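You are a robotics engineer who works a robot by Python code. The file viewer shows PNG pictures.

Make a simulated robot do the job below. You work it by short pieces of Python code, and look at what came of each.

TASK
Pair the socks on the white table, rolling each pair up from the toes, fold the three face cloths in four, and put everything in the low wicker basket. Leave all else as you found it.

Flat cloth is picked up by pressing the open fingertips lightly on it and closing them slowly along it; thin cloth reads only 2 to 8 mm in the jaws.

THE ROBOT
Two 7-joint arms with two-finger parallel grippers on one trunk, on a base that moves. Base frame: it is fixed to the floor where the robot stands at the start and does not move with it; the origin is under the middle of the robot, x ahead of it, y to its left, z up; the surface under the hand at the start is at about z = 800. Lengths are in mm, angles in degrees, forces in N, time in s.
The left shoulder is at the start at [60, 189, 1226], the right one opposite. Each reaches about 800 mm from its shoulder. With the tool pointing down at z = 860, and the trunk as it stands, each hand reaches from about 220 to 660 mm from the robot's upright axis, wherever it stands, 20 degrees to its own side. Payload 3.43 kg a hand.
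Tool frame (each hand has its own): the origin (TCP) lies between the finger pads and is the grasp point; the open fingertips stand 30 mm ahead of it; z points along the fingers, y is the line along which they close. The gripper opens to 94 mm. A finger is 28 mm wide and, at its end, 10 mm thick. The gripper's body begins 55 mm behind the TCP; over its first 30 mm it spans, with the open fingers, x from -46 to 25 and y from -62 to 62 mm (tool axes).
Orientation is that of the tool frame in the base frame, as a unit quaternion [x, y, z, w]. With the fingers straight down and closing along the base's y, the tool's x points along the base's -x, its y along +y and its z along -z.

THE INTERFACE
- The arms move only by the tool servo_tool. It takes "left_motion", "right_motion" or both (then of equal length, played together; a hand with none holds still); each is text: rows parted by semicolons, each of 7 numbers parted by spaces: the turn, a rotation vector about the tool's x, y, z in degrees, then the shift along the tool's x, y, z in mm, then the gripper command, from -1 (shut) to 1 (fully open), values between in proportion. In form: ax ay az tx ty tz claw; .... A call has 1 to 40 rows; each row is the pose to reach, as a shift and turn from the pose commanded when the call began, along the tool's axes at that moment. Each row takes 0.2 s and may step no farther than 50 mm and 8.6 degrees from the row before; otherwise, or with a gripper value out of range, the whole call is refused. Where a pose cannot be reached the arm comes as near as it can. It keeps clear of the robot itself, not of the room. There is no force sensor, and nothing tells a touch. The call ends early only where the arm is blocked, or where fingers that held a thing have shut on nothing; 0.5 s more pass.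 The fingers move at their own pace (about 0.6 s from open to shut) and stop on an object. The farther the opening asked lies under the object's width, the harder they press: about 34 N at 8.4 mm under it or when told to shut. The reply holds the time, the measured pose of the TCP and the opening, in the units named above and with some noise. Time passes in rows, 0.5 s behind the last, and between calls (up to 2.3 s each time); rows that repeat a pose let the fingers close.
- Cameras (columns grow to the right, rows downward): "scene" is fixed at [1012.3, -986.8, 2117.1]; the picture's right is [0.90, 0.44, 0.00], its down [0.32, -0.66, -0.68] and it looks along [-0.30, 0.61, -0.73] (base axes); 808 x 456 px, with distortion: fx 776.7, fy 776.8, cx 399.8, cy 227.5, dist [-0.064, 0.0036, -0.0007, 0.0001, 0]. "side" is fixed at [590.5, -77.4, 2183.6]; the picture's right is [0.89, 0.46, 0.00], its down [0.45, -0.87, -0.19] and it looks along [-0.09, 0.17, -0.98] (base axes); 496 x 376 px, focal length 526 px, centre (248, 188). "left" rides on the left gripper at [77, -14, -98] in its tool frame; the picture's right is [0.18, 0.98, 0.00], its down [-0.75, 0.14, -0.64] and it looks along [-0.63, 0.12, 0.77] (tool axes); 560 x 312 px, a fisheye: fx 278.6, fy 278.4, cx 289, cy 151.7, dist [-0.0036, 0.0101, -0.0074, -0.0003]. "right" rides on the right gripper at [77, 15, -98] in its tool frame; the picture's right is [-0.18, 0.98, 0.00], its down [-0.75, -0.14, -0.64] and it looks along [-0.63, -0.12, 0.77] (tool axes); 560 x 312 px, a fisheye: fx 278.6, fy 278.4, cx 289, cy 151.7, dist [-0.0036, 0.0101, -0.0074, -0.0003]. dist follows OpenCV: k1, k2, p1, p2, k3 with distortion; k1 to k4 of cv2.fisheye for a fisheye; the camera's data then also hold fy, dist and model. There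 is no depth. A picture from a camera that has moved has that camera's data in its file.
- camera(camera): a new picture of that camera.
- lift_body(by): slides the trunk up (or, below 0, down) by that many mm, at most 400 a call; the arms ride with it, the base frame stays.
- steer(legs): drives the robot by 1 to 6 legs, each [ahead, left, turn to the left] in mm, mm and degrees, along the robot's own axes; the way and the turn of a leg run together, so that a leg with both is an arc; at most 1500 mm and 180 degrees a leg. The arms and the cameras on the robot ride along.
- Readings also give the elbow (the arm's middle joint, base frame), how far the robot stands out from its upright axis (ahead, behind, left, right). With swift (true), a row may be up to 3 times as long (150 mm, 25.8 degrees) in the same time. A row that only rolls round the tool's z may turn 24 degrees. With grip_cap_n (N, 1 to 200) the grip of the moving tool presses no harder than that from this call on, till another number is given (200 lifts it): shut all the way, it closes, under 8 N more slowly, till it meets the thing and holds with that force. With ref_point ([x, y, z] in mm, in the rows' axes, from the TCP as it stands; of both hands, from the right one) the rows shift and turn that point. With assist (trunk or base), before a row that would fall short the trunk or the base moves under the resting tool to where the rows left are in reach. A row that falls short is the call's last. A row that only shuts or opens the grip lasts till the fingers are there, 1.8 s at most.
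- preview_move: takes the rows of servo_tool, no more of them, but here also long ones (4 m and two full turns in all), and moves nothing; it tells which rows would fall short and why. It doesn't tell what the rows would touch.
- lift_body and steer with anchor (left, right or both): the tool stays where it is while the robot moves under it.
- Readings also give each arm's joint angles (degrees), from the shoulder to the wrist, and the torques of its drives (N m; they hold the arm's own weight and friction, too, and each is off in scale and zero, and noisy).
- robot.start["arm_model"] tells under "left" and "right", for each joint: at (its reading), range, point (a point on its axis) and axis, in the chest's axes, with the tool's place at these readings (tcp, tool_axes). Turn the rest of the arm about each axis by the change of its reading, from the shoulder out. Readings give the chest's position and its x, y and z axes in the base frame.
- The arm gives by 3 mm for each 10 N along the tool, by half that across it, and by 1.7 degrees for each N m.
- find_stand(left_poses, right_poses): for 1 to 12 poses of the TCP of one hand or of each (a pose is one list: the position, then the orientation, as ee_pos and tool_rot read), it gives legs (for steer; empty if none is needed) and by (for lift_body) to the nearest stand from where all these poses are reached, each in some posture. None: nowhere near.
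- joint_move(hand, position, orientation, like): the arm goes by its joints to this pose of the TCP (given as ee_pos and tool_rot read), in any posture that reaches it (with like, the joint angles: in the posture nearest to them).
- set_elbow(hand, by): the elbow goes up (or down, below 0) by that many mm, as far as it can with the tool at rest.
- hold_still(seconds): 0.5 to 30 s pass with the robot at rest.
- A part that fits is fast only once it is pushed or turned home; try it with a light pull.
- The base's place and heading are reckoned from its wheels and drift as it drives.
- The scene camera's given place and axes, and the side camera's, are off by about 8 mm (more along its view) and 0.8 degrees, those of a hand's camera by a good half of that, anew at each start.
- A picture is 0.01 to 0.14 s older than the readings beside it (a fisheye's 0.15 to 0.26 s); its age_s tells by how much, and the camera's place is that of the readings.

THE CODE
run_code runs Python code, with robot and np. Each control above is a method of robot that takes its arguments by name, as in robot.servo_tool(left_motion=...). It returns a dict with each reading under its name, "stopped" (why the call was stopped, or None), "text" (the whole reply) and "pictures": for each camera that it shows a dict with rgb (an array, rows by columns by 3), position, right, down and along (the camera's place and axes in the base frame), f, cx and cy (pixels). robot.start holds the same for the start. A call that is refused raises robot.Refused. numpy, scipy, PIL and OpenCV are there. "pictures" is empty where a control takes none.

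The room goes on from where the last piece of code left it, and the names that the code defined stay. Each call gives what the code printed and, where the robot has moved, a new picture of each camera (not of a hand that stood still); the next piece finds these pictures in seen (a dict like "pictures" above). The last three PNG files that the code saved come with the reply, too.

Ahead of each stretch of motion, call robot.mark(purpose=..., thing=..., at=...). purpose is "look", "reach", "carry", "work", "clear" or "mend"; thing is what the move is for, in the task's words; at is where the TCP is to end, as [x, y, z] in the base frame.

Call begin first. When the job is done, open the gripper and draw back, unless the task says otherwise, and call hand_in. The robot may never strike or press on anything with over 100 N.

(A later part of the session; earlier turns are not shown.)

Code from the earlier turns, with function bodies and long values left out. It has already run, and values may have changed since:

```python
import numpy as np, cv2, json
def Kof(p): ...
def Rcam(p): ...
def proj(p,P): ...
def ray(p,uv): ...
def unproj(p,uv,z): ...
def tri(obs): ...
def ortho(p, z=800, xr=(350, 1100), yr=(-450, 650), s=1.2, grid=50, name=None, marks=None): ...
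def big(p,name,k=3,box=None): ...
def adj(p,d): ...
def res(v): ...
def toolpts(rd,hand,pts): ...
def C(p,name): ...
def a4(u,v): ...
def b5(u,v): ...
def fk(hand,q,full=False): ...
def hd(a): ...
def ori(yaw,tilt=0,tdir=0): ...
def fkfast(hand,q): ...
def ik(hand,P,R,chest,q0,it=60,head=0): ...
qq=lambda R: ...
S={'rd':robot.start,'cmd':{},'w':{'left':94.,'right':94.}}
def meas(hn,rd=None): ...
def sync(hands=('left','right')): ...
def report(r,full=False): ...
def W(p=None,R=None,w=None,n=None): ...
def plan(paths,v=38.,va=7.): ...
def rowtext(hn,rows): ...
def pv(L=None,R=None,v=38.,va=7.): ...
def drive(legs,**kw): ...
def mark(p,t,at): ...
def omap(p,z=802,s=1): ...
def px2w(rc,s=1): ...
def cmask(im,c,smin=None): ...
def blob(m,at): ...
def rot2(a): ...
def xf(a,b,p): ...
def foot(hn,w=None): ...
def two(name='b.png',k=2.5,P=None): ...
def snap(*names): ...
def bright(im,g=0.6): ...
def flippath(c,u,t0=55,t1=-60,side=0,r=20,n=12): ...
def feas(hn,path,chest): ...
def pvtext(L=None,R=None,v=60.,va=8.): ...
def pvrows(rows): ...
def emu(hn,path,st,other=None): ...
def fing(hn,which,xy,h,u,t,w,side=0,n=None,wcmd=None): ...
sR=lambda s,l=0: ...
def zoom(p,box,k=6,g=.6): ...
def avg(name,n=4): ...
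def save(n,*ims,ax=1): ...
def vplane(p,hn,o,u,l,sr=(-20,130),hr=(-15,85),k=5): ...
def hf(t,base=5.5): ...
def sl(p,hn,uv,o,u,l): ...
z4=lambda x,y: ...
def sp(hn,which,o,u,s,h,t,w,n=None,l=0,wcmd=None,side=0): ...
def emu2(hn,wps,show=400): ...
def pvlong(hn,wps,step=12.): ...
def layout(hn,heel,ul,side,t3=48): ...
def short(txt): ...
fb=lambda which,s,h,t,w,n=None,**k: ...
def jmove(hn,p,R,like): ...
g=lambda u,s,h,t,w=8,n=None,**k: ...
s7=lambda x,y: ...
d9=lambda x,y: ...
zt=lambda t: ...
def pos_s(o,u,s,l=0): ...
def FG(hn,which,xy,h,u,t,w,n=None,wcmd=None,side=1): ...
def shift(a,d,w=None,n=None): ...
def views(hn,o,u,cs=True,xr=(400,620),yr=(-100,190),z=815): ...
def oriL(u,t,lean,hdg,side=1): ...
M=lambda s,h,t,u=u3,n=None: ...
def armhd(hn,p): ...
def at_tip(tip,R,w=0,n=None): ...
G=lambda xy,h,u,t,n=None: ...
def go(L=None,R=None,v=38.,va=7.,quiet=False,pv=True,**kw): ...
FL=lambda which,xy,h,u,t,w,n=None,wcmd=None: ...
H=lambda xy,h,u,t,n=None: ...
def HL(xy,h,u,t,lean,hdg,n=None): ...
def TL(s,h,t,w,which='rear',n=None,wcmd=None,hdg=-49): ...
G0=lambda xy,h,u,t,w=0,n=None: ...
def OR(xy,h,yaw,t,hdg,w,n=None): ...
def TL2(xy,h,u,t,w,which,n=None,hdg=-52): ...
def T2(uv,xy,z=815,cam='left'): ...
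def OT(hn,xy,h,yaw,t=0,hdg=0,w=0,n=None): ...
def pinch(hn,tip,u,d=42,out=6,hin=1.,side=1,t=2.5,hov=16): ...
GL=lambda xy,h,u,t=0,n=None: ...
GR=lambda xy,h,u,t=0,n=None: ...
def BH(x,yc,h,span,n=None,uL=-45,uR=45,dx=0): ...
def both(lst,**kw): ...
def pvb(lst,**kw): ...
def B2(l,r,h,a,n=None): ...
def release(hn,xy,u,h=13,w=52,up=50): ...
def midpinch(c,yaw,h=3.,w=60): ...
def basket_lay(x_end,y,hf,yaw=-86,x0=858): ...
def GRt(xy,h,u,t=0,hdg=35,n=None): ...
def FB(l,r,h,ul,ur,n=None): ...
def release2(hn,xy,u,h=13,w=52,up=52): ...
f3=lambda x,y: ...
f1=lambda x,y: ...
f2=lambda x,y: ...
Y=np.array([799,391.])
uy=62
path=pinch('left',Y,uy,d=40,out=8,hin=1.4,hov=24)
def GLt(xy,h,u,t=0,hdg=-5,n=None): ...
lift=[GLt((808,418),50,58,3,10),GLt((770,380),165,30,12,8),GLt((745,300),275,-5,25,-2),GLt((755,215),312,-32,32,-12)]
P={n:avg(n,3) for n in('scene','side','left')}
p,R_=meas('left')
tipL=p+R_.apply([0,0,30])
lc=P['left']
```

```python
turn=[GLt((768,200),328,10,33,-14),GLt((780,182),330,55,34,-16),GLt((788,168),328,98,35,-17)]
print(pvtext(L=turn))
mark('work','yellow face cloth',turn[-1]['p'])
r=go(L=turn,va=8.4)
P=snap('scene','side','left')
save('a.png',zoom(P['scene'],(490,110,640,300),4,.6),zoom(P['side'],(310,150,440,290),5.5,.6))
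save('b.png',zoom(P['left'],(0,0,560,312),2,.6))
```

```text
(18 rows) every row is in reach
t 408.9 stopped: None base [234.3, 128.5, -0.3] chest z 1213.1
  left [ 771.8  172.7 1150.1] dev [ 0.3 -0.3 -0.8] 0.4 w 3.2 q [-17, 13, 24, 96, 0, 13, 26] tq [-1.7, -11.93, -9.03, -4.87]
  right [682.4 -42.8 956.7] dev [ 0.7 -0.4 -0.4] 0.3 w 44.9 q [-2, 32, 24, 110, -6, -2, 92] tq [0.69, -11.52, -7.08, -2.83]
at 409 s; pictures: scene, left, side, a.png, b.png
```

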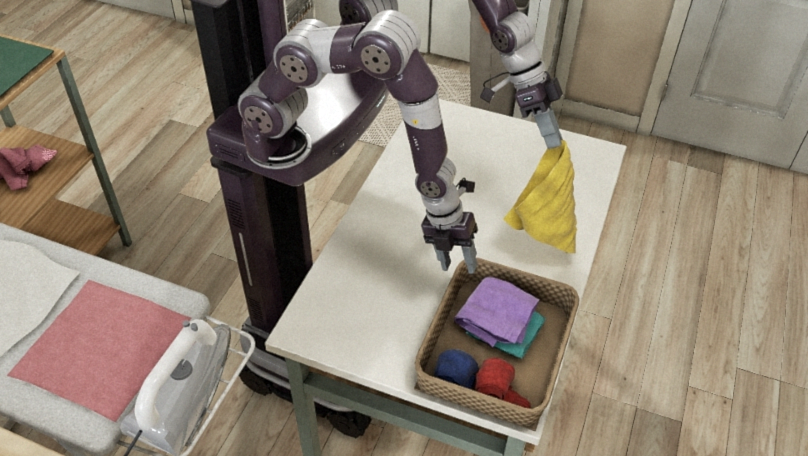

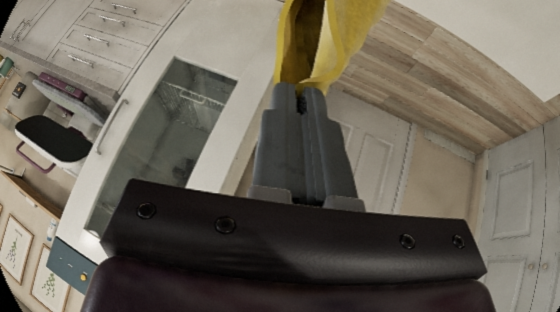

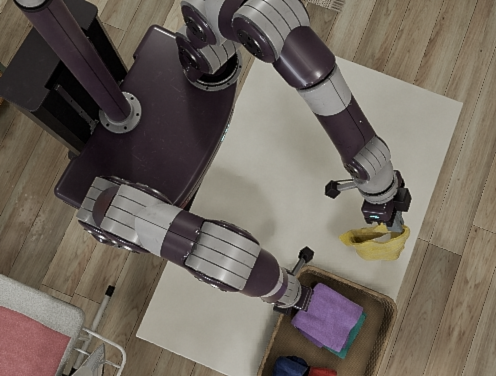

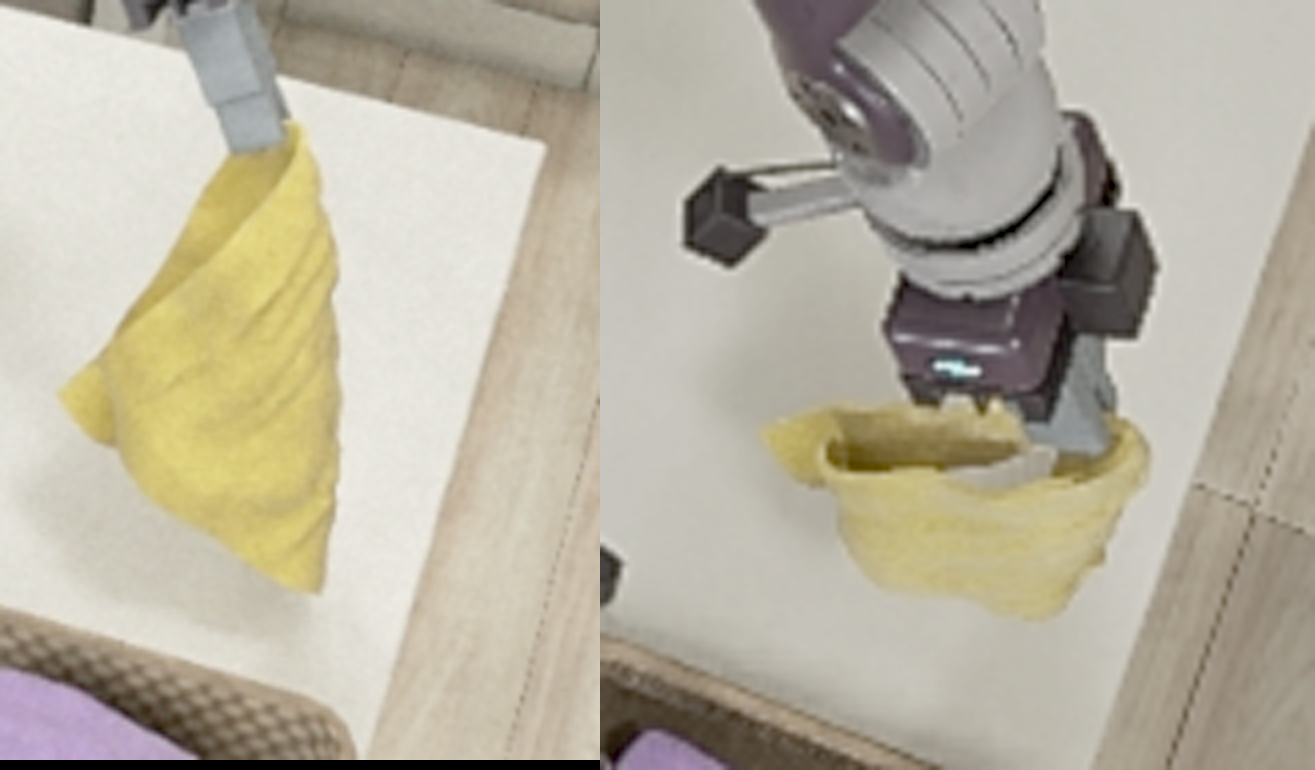

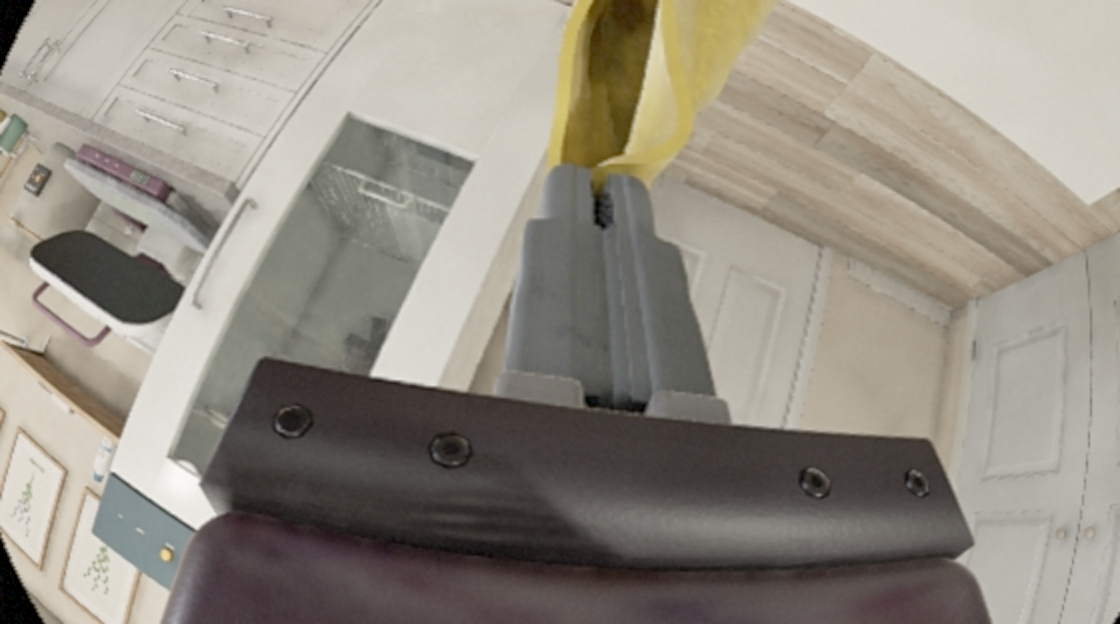

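```python
lay=[GLt((745,192),305,110,30,-15),GLt((675,235),245,120,20,-12),GLt((600,278),150,126,8,-8),GLt((552,305),72,130,0,0,n=3),GLt((522,322),26,132,0,0,n=3)]
print(pvtext(L=lay))
mark('work','yellow face cloth',lay[-1]['p'])
r=go(L=lay,v=40,va=8)
P=snap('scene','side','right','left')
k=dict(xr=(440,900),yr=(0,420),s=1.8)
save('a.png',bright(ortho(C(P['side'],'side'),z=803,**k),.6),bright(ortho(C(P['scene'],'scene'),z=803,**k),.6))
save('b.png',zoom(P['left'],(0,0,560,312),2.5,.6))
```

```text
(14 rows) every row is in reach
t 415.1 stopped: None base [234.3, 128.5, -0.3] chest z 1214.9
  left [522.2 322.6 853.6] dev [ 0.2  0.6 -0.7] 0.1 w 3.2 q [1, 34, 50, 109, 0, -12, 42] tq [-2.26, -11.54, -4.87, 0.74]
  right [682.3 -42.3 956.8] dev [ 0.6  0.1 -0.3] 0.2 w 44.9 q [-2, 31, 26, 109, -7, -2, 93] tq [0.53, -11.8, -6.66, -2.82]
at 415 s; pictures: scene, left, side, a.png, b.png
```

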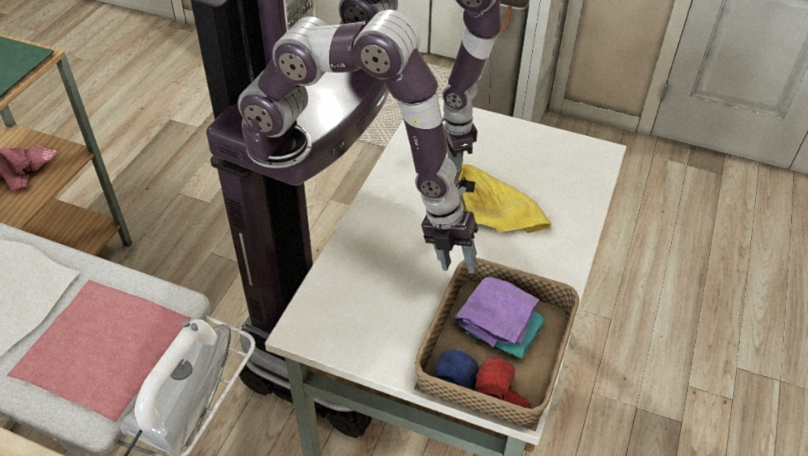

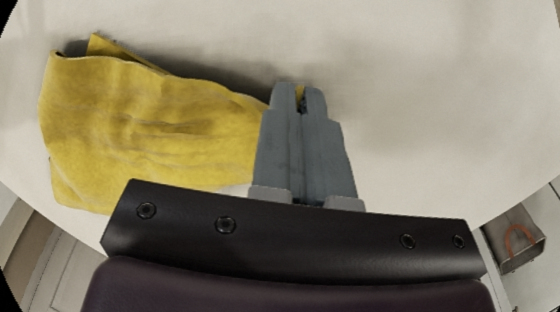

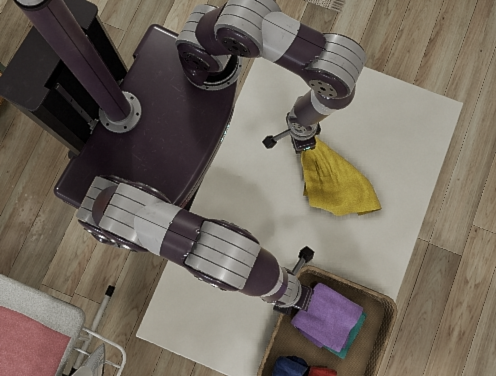

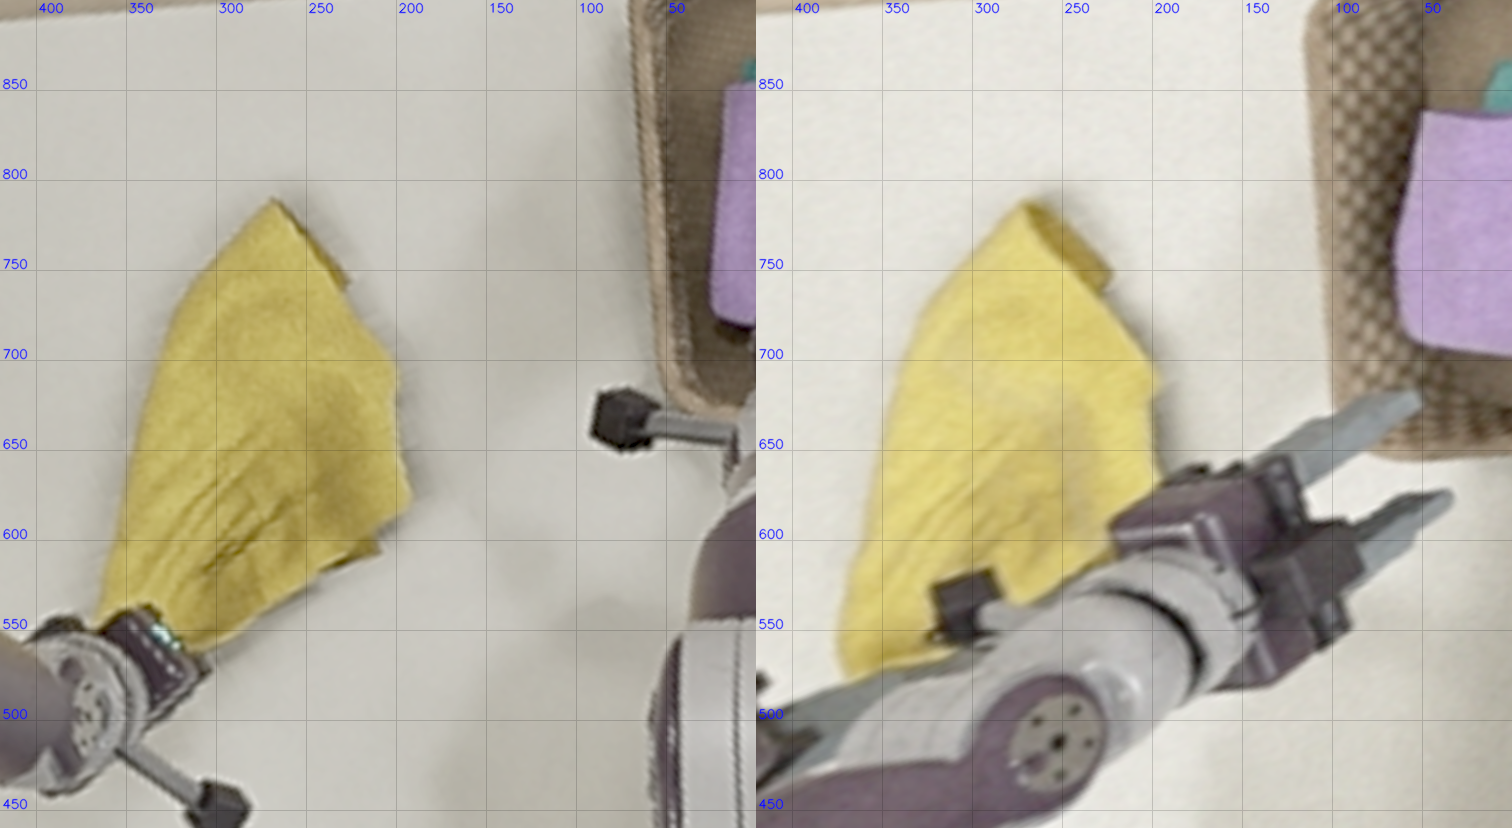

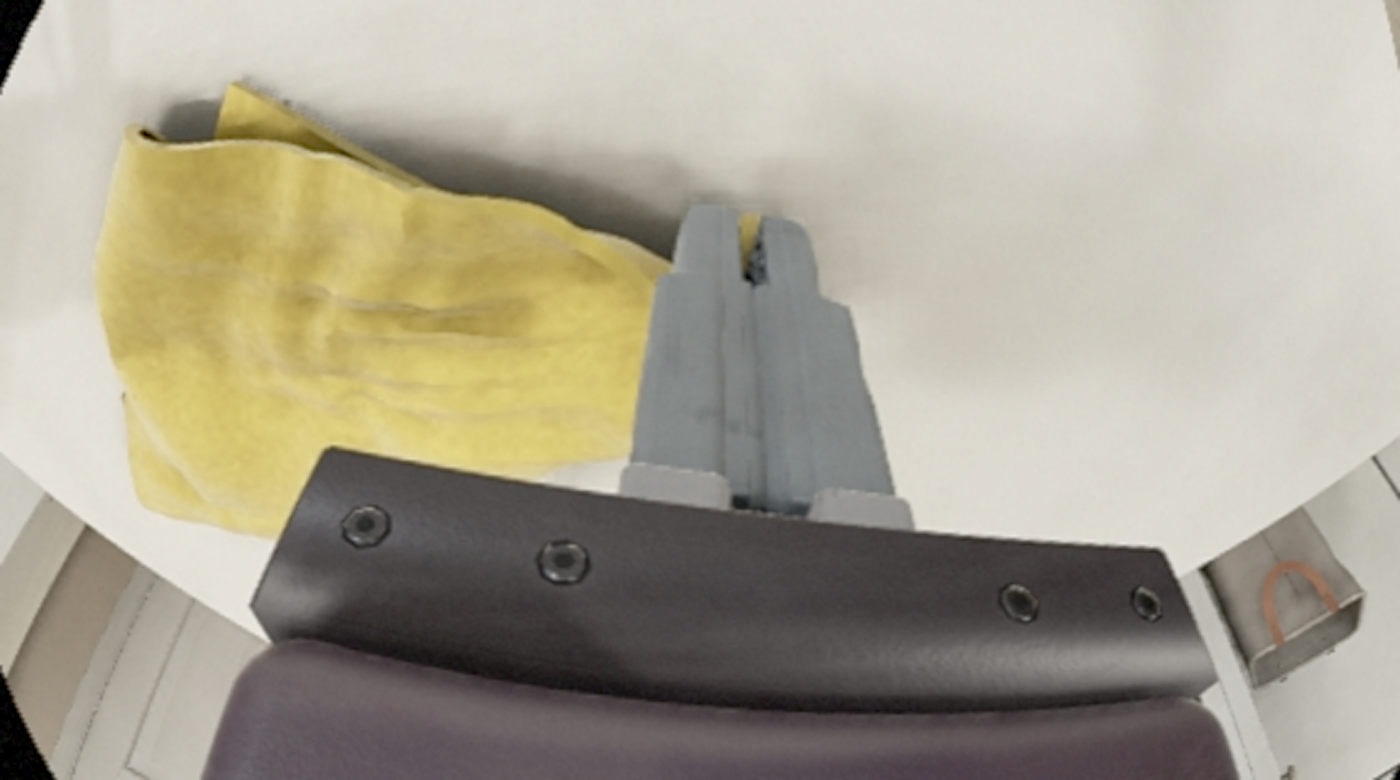

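```python
lift=[GLt((560,312),90,130,0,0),GLt((650,295),220,122,16,-3),GLt((750,285),315,112,30,-4),GLt((810,280),335,106,37,-4,n=3)]
print(pvtext(L=lift))
mark('mend','yellow face cloth',lift[-1]['p'])
r=go(L=lift,v=42,va=8)
print(robot.start['arm_model']['right'])
```

```text
(13 rows) every row is in reach
t 418.3 stopped: None base [234.3, 128.5, -0.3] chest z 1214.9
  left [ 791.5  281.8 1157.4] dev [-0.5  0.5  0.1] 0.2 w 3.2 q [-4, 12, 22, 99, -3, 10, 23] tq [-0.6, -11.08, -8.6, -4.96]
  right [682.1 -42.6 956.9] dev [ 0.4 -0.2 -0.2] 0.2 w 44.9 q [-2, 31, 26, 109, -7, -2, 93] tq [0.34, -11.86, -7.17, -2.46]
{'at': [-22.41, 18.8, 25.43, 117.35, 0.04, 18.17, 22.46], 'range': [[-129.0, 129.0], [-18.0, 155.0], [-26.0, 95.0], [2.0, 147.0], [-164.0, 164.0], [-115.0, 55.0], [-172.0, 172.0]], 'point': [[58.5, -189.8, -99.7], [58.3, -189.9, 0.3], [105.4, -170.5, 150.7], [230.7, -118.9, 240.5], [286.5, -95.9, 169.4], [340.4, -73.5, -5.0], [340.8, -73.4, -75.0]], 'axis': [[0.0014, 0.0009, -1.0], [-0.3812, 0.9245, 0.0003], [-0.3812, 0.9245, 0.0003], [-0.3812, 0.9245, 0.0003], [0.2934, 0.1213, -0.9483], [-0.3806, 0.9247, 0.0005], [0.0053, 0.0027, -1.0]], 'slides': [False, False, False, False, False, False, False], 'tcp': [341.5, -73.0, -210.0], 'tool_axes': [[-1.0, 0.0015, -0.0053], [0.0015, 1.0, 0.0027], [0.0053, 0.0027, -1.0]]}
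at 418 s; pictures: scene, left, side
```

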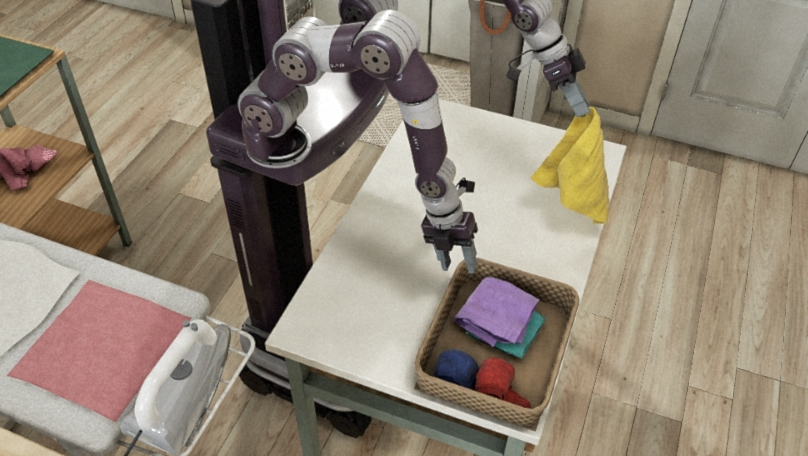

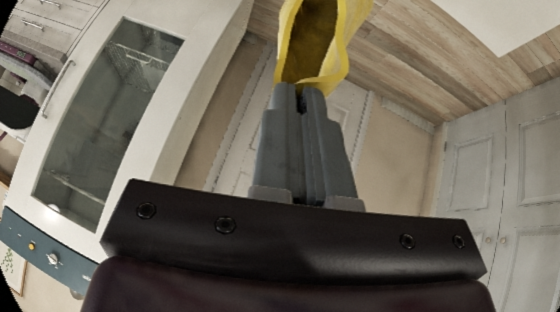

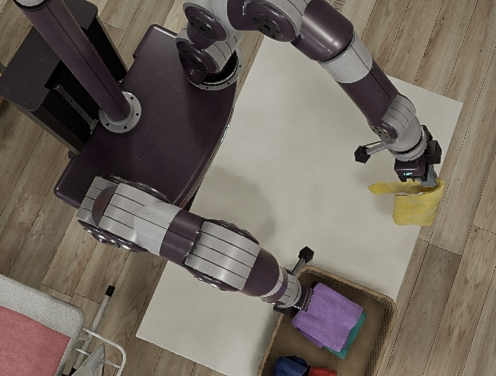

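```python
P=snap('scene','side','left')
save('a.png',zoom(P['scene'],(500,70,640,250),4.5,.6),zoom(P['side'],(320,120,440,240),6.5,.6))
save('b.png',zoom(P['left'],(0,0,560,312),2,.6))
```

```text
at 420 s; pictures: a.png, b.png
```

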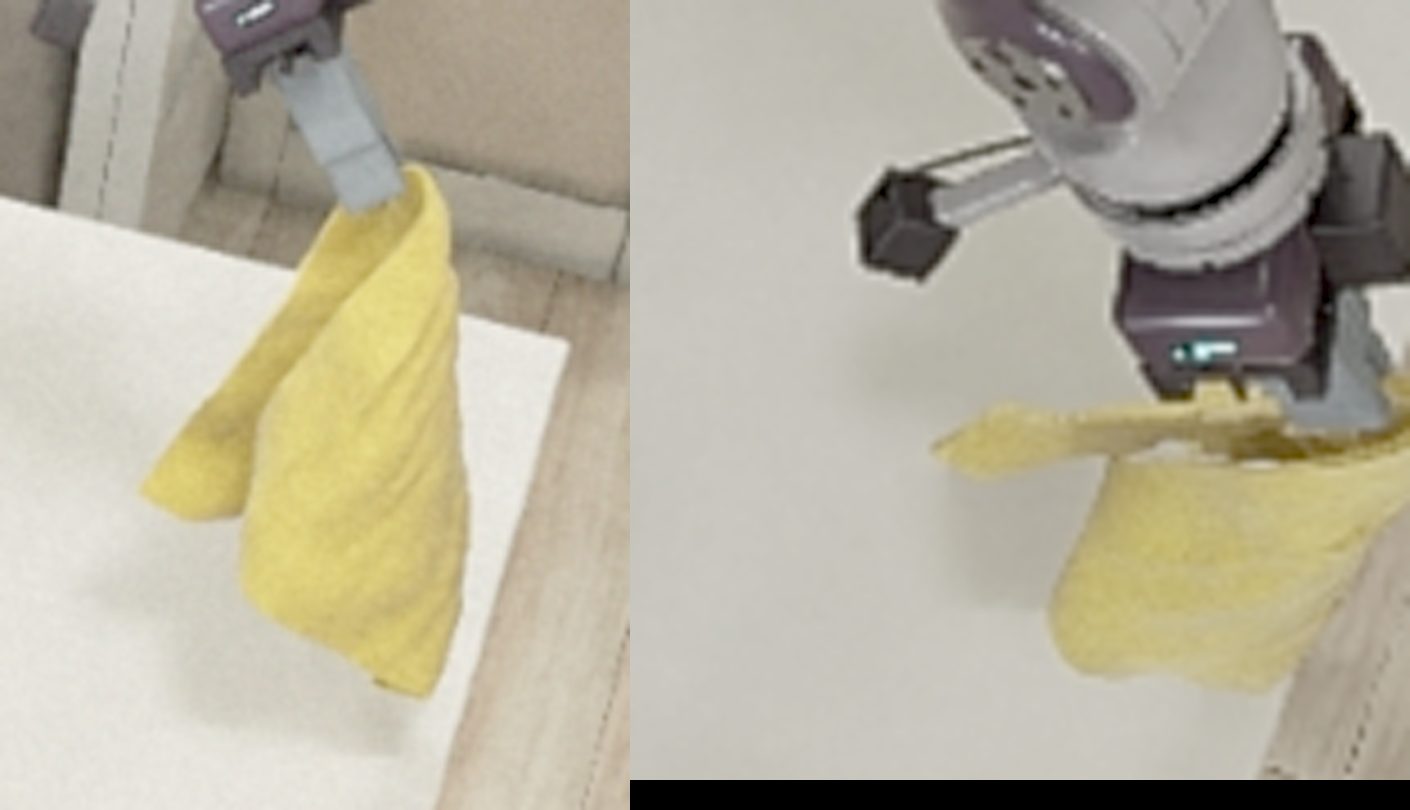

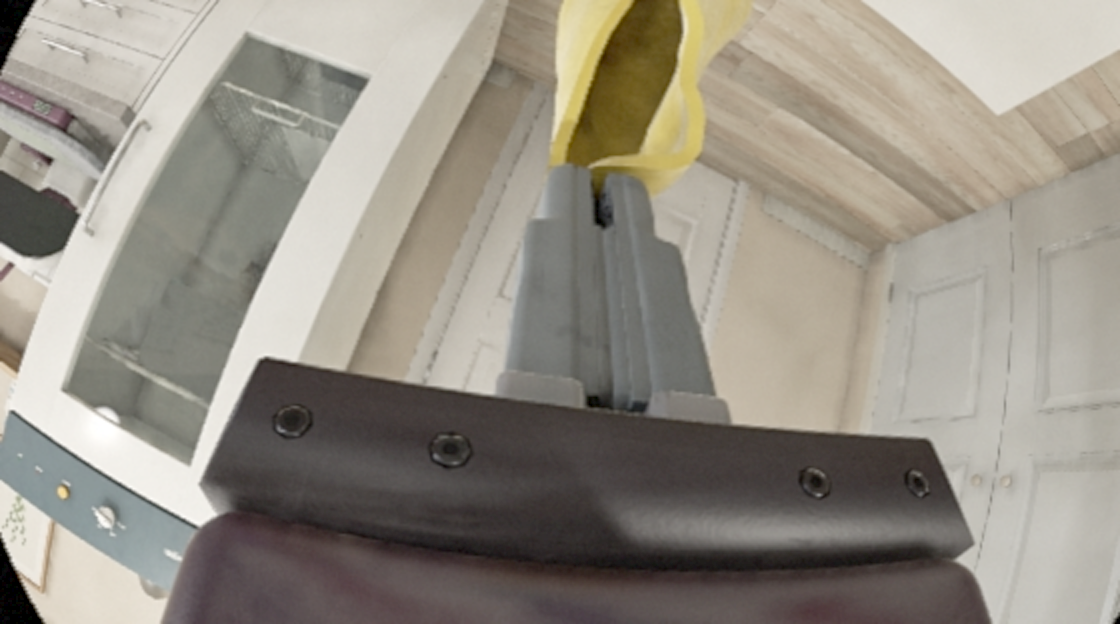

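```python
sc=C(P['scene'],'scene'); sd=C(P['side'],'side')
f1=lambda x,y:(500+x/4.5-.5,70+y/4.5-.5); f2=lambda x,y:(320+(x-630)/6.5-.5,120+y/6.5-.5)
p,R_=meas('left'); tipL=p+R_.apply([0,0,30]); print(tipL)
for nm,a,b in [('D tip',(139,491),(932,450)),('edge up',(205,405),(1005,405)),('edge low',(190,521),(985,478)),('edge top',(300,268),(1200,398)),('C',(428,698),(1265,690)),('B low',(243,595),(1075,670))]:
    X,e=tri([(sc,f1(*a)),(sd,f2(*b))]); print(nm,X,e,round(np.linalg.norm(X-tipL)))
```

```text
[ 809.48886705  280.61138502 1133.42109559]
D tip [722.1 265.4 924.8] [1.7, 1.7] 227
edge up [738.1 280.4 975.7] [7.2, 7.2] 173
edge low [747.3 269.  911.5] [3.7, 3.7] 231
edge top [ 775.9  277.8 1079.1] [1.8, 1.8] 64
C [883.6 256.2 859.4] [4.4, 4.4] 285
B low [797.  210.3 935.4] [1.8, 1.8] 211
at 420 s; pictures: none, as the robot has not moved
```

```python
Rp=[OR((680,50),140,-55,30,8,44),OR((685,170),152,-15,52,14,44),OR((700,257),155,14,65,14,44)]
print(pvtext(R=Rp))
mark('reach','yellow face cloth',Rp[-1]['p'])
r=go(R=Rp,va=8)
P=snap('scene','side','right')
save('a.png',zoom(P['scene'],(440,70,640,260),4,.6),zoom(P['side'],(290,120,450,260),5,.6))
save('b.png',zoom(P['right'],(0,0,560,312),2.5,.6))
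```

```text
(14 rows) every row is in reach
t 426.4 stopped: None base [234.3, 128.5, -0.3] chest z 1215.0
  left [ 792.1  283.  1156.4] dev [ 0.1  1.7 -0.9] 0.1 w 3.2 q [-4, 13, 22, 99, -3, 10, 23] tq [-1.43, -12.03, -8.63, -5.14]
  right [674.3 251.3 970.3] dev [ 0.7  0.9 -0.7] 0.2 w 44.9 q [-53, 46, 31, 99, 40, -62, -3] tq [0.67, -13.78, -6.82, -2.03]
at 427 s; pictures: scene, right, side, a.png, b.png
```

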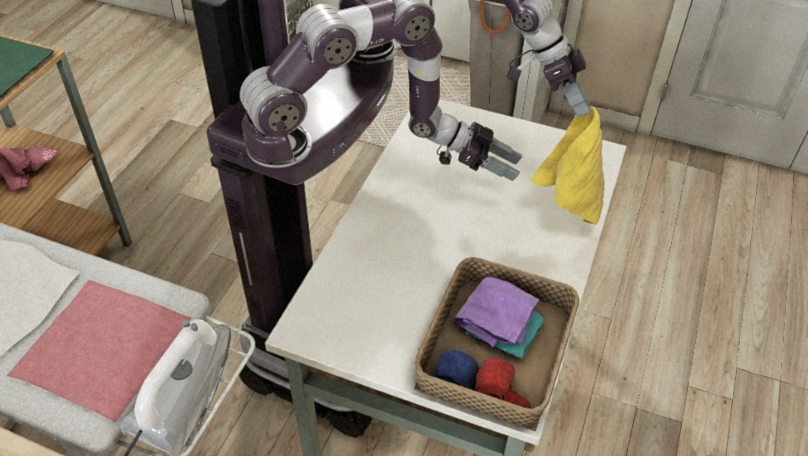

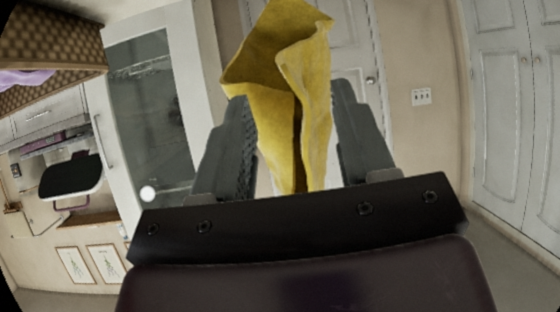

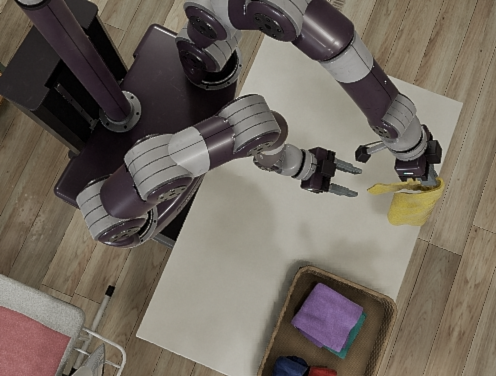

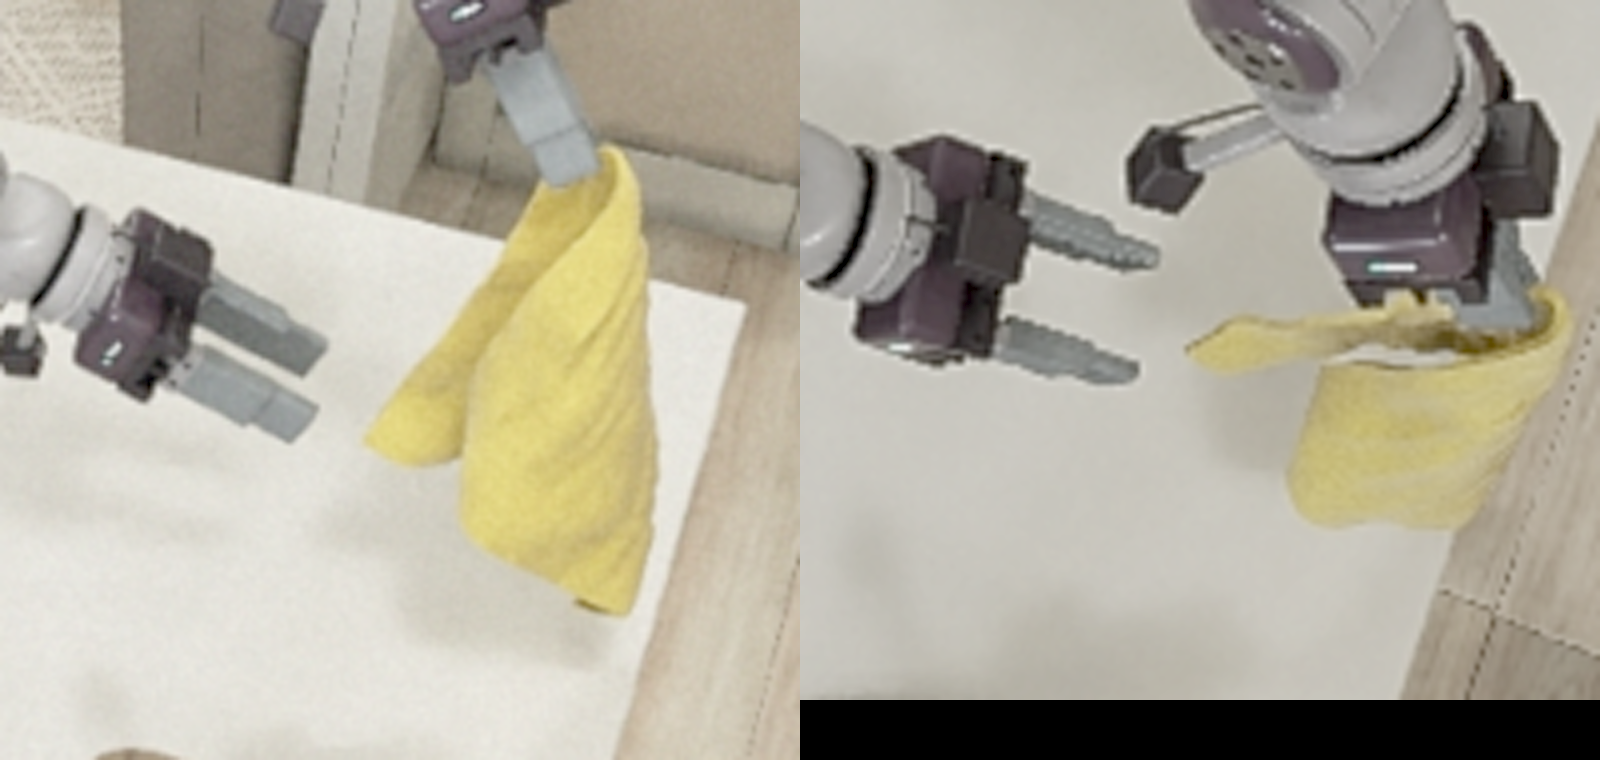

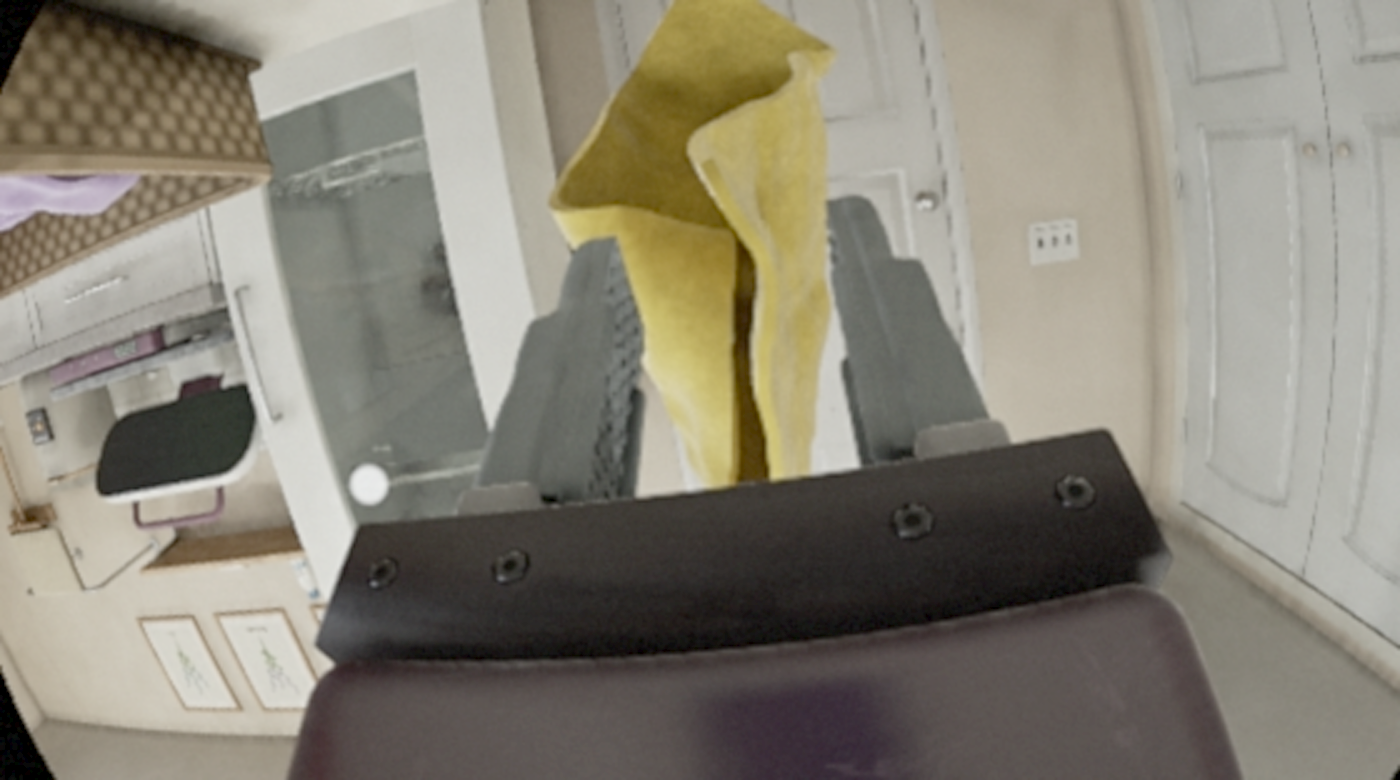

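```python
sc=C(P['scene'],'scene'); sd=C(P['side'],'side'); rc=P['right']
f1=lambda x,y:(440+x/4-.5,70+y/4-.5); f2=lambda x,y:(290+(x-800)/5-.5,120+y/5-.5); f3=lambda x,y:(x/2.5-.5,y/2.5-.5)
p,R_=meas('right'); tipR=p+R_.apply([0,0,30]); print('tipR',tipR, 'fingers',tipR+R_.apply([0,27,0]),tipR+R_.apply([0,-27,0]))
D,e=tri([(sc,f1(363,441)),(sd,f2(1185,351))]); print('D',D,e)
Fa,e=tri([(sc,f1(306,424)),(sd,f2(1138,372))]); print('finger -y',Fa,e)
Fb,e=tri([(sc,f1(317,358)),(sd,f2(1158,258))]); print('finger +y',Fb,e)
off=tipR-(Fa+Fb)/2; print('off',off)
print('D in tool from tip',R_.inv().apply(D+off-tipR))
def onray(uv,zt):
    d=R_.inv().apply(ray(rc,uv)[0]); o=R_.inv().apply(rc['position']-tipR); return o+d*(zt-o[2])/d[2]
zt=R_.inv().apply(D+off-tipR)[2]
print('D by hand cam',onray(f3(690,148),zt))
for nm,uv,dz in [('low edge 25',(745,105),22),('low 40',(790,80),36),('up 30',(745,240),2),('up 60',(755,340),4)]: print(nm,onray(f3(*uv),zt+dz).round())
```

```text
tipR [700.66959725 257.89220425 957.60404852] fingers [694.09619666 284.0797457  957.54857382] [707.24299784 231.7046628  957.65952322]
D [723.5 263.7 923.4] [0.7, 0.7]
finger -y [701.2 235.2 951.5] [3.4, 3.4]
finger +y [687.3 289.6 950.8] [3.1, 3.1]
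off [ 6.41959725 -4.50779575  6.45404852]
D in tool from tip [13.01331146 -5.80328669 37.73977462]
D by hand cam [16.89983514 -5.31313744 37.73977462]
low edge 25 [19. 10. 60.]
low 40 [20. 23. 74.]
up 30 [-13.   4.  40.]
up 60 [-48.   1.  42.]
at 427 s; pictures: none, as the robot has not moved
```

```python
p0,R0=S['cmd']['right']
tg=p0+R0.apply([5,6,65])
Rp=[W(p0+R0.apply([5,6,30]),R0,44,2),W(tg,R0,42,2),W(tg,R0,16,3),W(tg,R0,0,2),W(tg,R0,0,1)]
mark('reach','yellow face cloth',tg)
r=go(R=Rp,grip_cap_n=12)
P=snap('scene','side','right')
save('a.png',zoom(P['scene'],(440,70,640,260),4,.6),zoom(P['side'],(290,120,450,260),5,.6))
save('b.png',zoom(P['right'],(0,0,560,312),2.5,.6))
```

```text
t 431.4 stopped: None base [234.3, 128.5, -0.3] chest z 1215.0
  left [ 792.1  282.9 1156.5] dev [ 0.1  1.6 -0.8] 0.1 w 3.2 q [-4, 13, 22, 99, -3, 10, 23] tq [-1.75, -12.06, -8.79, -5.59]
  right [728.  270.  938.9] dev [ 0.7  0.  -0.1] 0.2 w 3.2 q [-48, 57, 27, 86, 38, -56, -7] tq [0.5, -14.74, -7.43, -2.91]
at 431 s; pictures: scene, right, side, a.png, b.png
```

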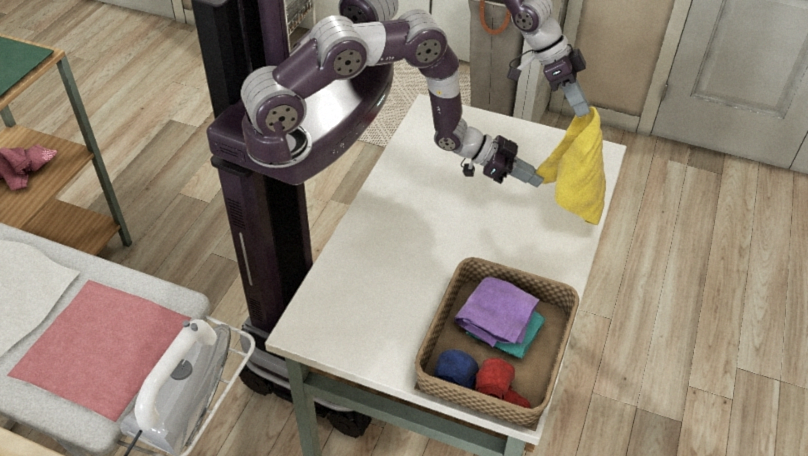

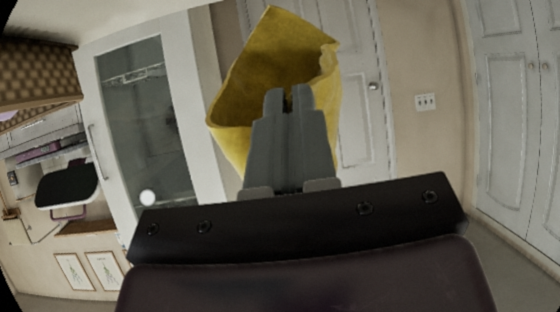

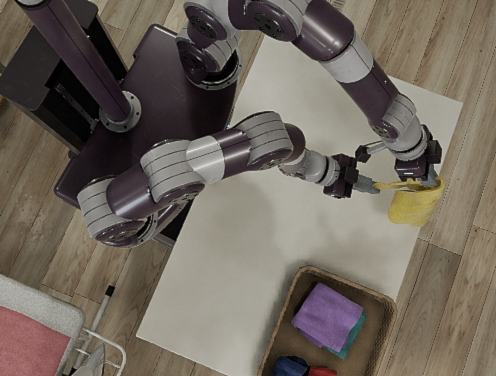

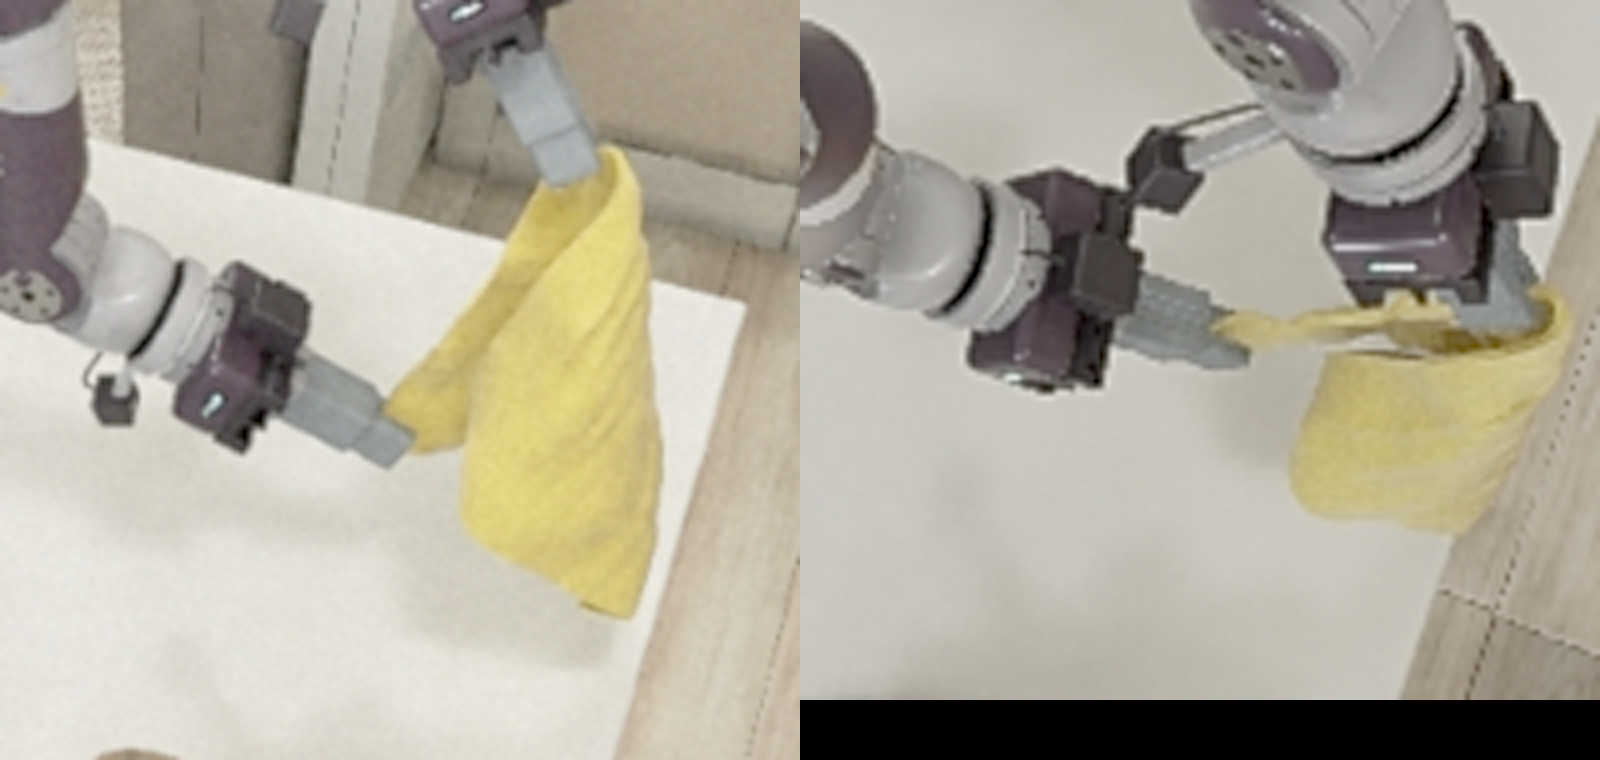

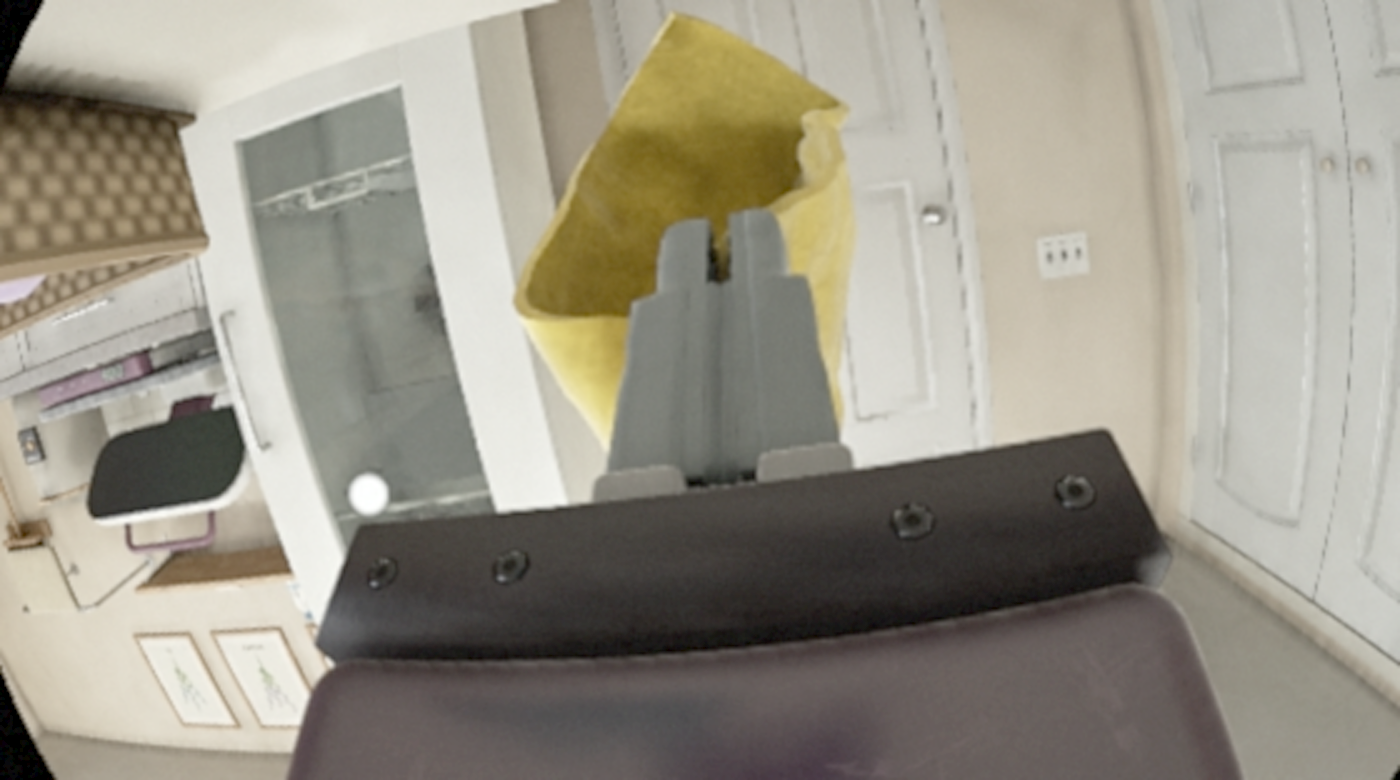

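```python
Lp=[OT('left',(790,315),310,25,33,-3,0,n=4),OT('left',(765,333),277,35,28,0,0,n=4),OT('left',(745,333),248,45,22,0,0,n=4)]
Rp=[OR((748,218),150,35,55,20,0,n=4),OR((748,158),200,62,38,20,0,n=4),OR((751,122),248,88,22,15,0,n=4)]
print(pvtext(L=Lp,R=Rp,va=8.4))
mark('work','yellow face cloth',Rp[-1]['p'])
r=go(L=Lp,R=Rp,va=8.4)
```

```text
(12 rows) right hand would fall short: row 10, 11, 12 (row 10: the arm can't take that pose from this posture; short by 4.0 mm and 2.0 degrees; another posture of the arm reaches the last pose; with assist the robot looks for a place from which the rows are in reach)
Traceback (most recent call last):
  File "code171", line 5, in <module>
    r=go(L=Lp,R=Rp,va=8.4)
  File "code79", line 8, in go
    if 'short' in t: raise RuntimeError('not moved (from row %d): '%a+t)
                     ^^^^^^^^^^^^^^^^^^^^^^^^^^^^^^^^^^^^^^^^^^^^^^^^^^^
RuntimeError: not moved (from row 0): right hand would fall short: row 10, 11, 12 (row 10: the arm can't take that pose from this posture; short by 4.0 mm and 2.0 degrees; another posture of the arm reaches the last pose; with assist the robot looks for a place from which the rows are in reach)
at 431 s; pictures: scene, side
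```

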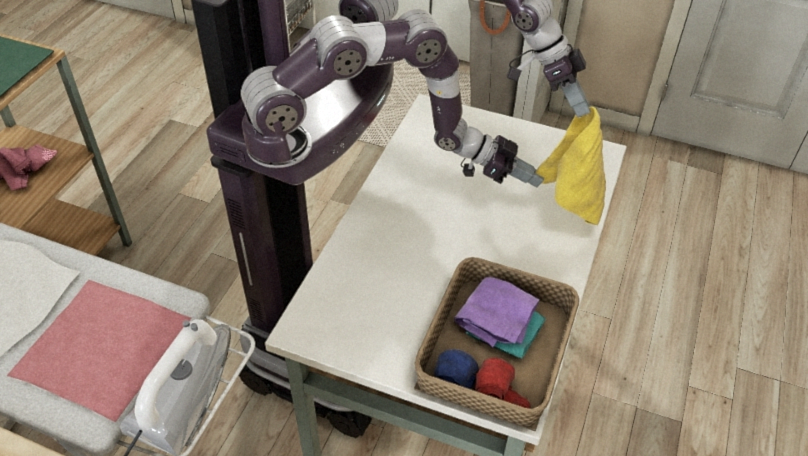

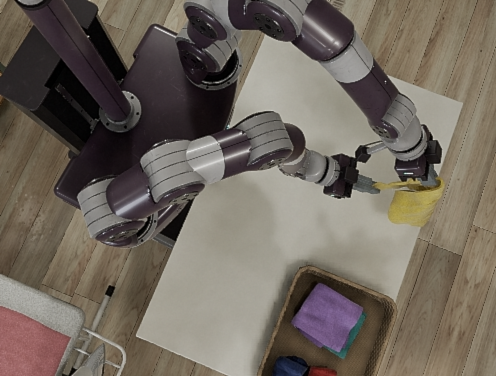

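```python
P=snap('scene','side','left','right')
save('a.png',zoom(P['scene'],(440,70,640,290),3.6,.6),zoom(P['side'],(290,110,450,290),4.4,.6))
save('b.png',zoom(P['left'],(0,0,560,312),1.5,.6),zoom(P['right'],(0,0,560,312),1.5,.6))
```

```text
at 431 s; pictures: a.png, b.png
```

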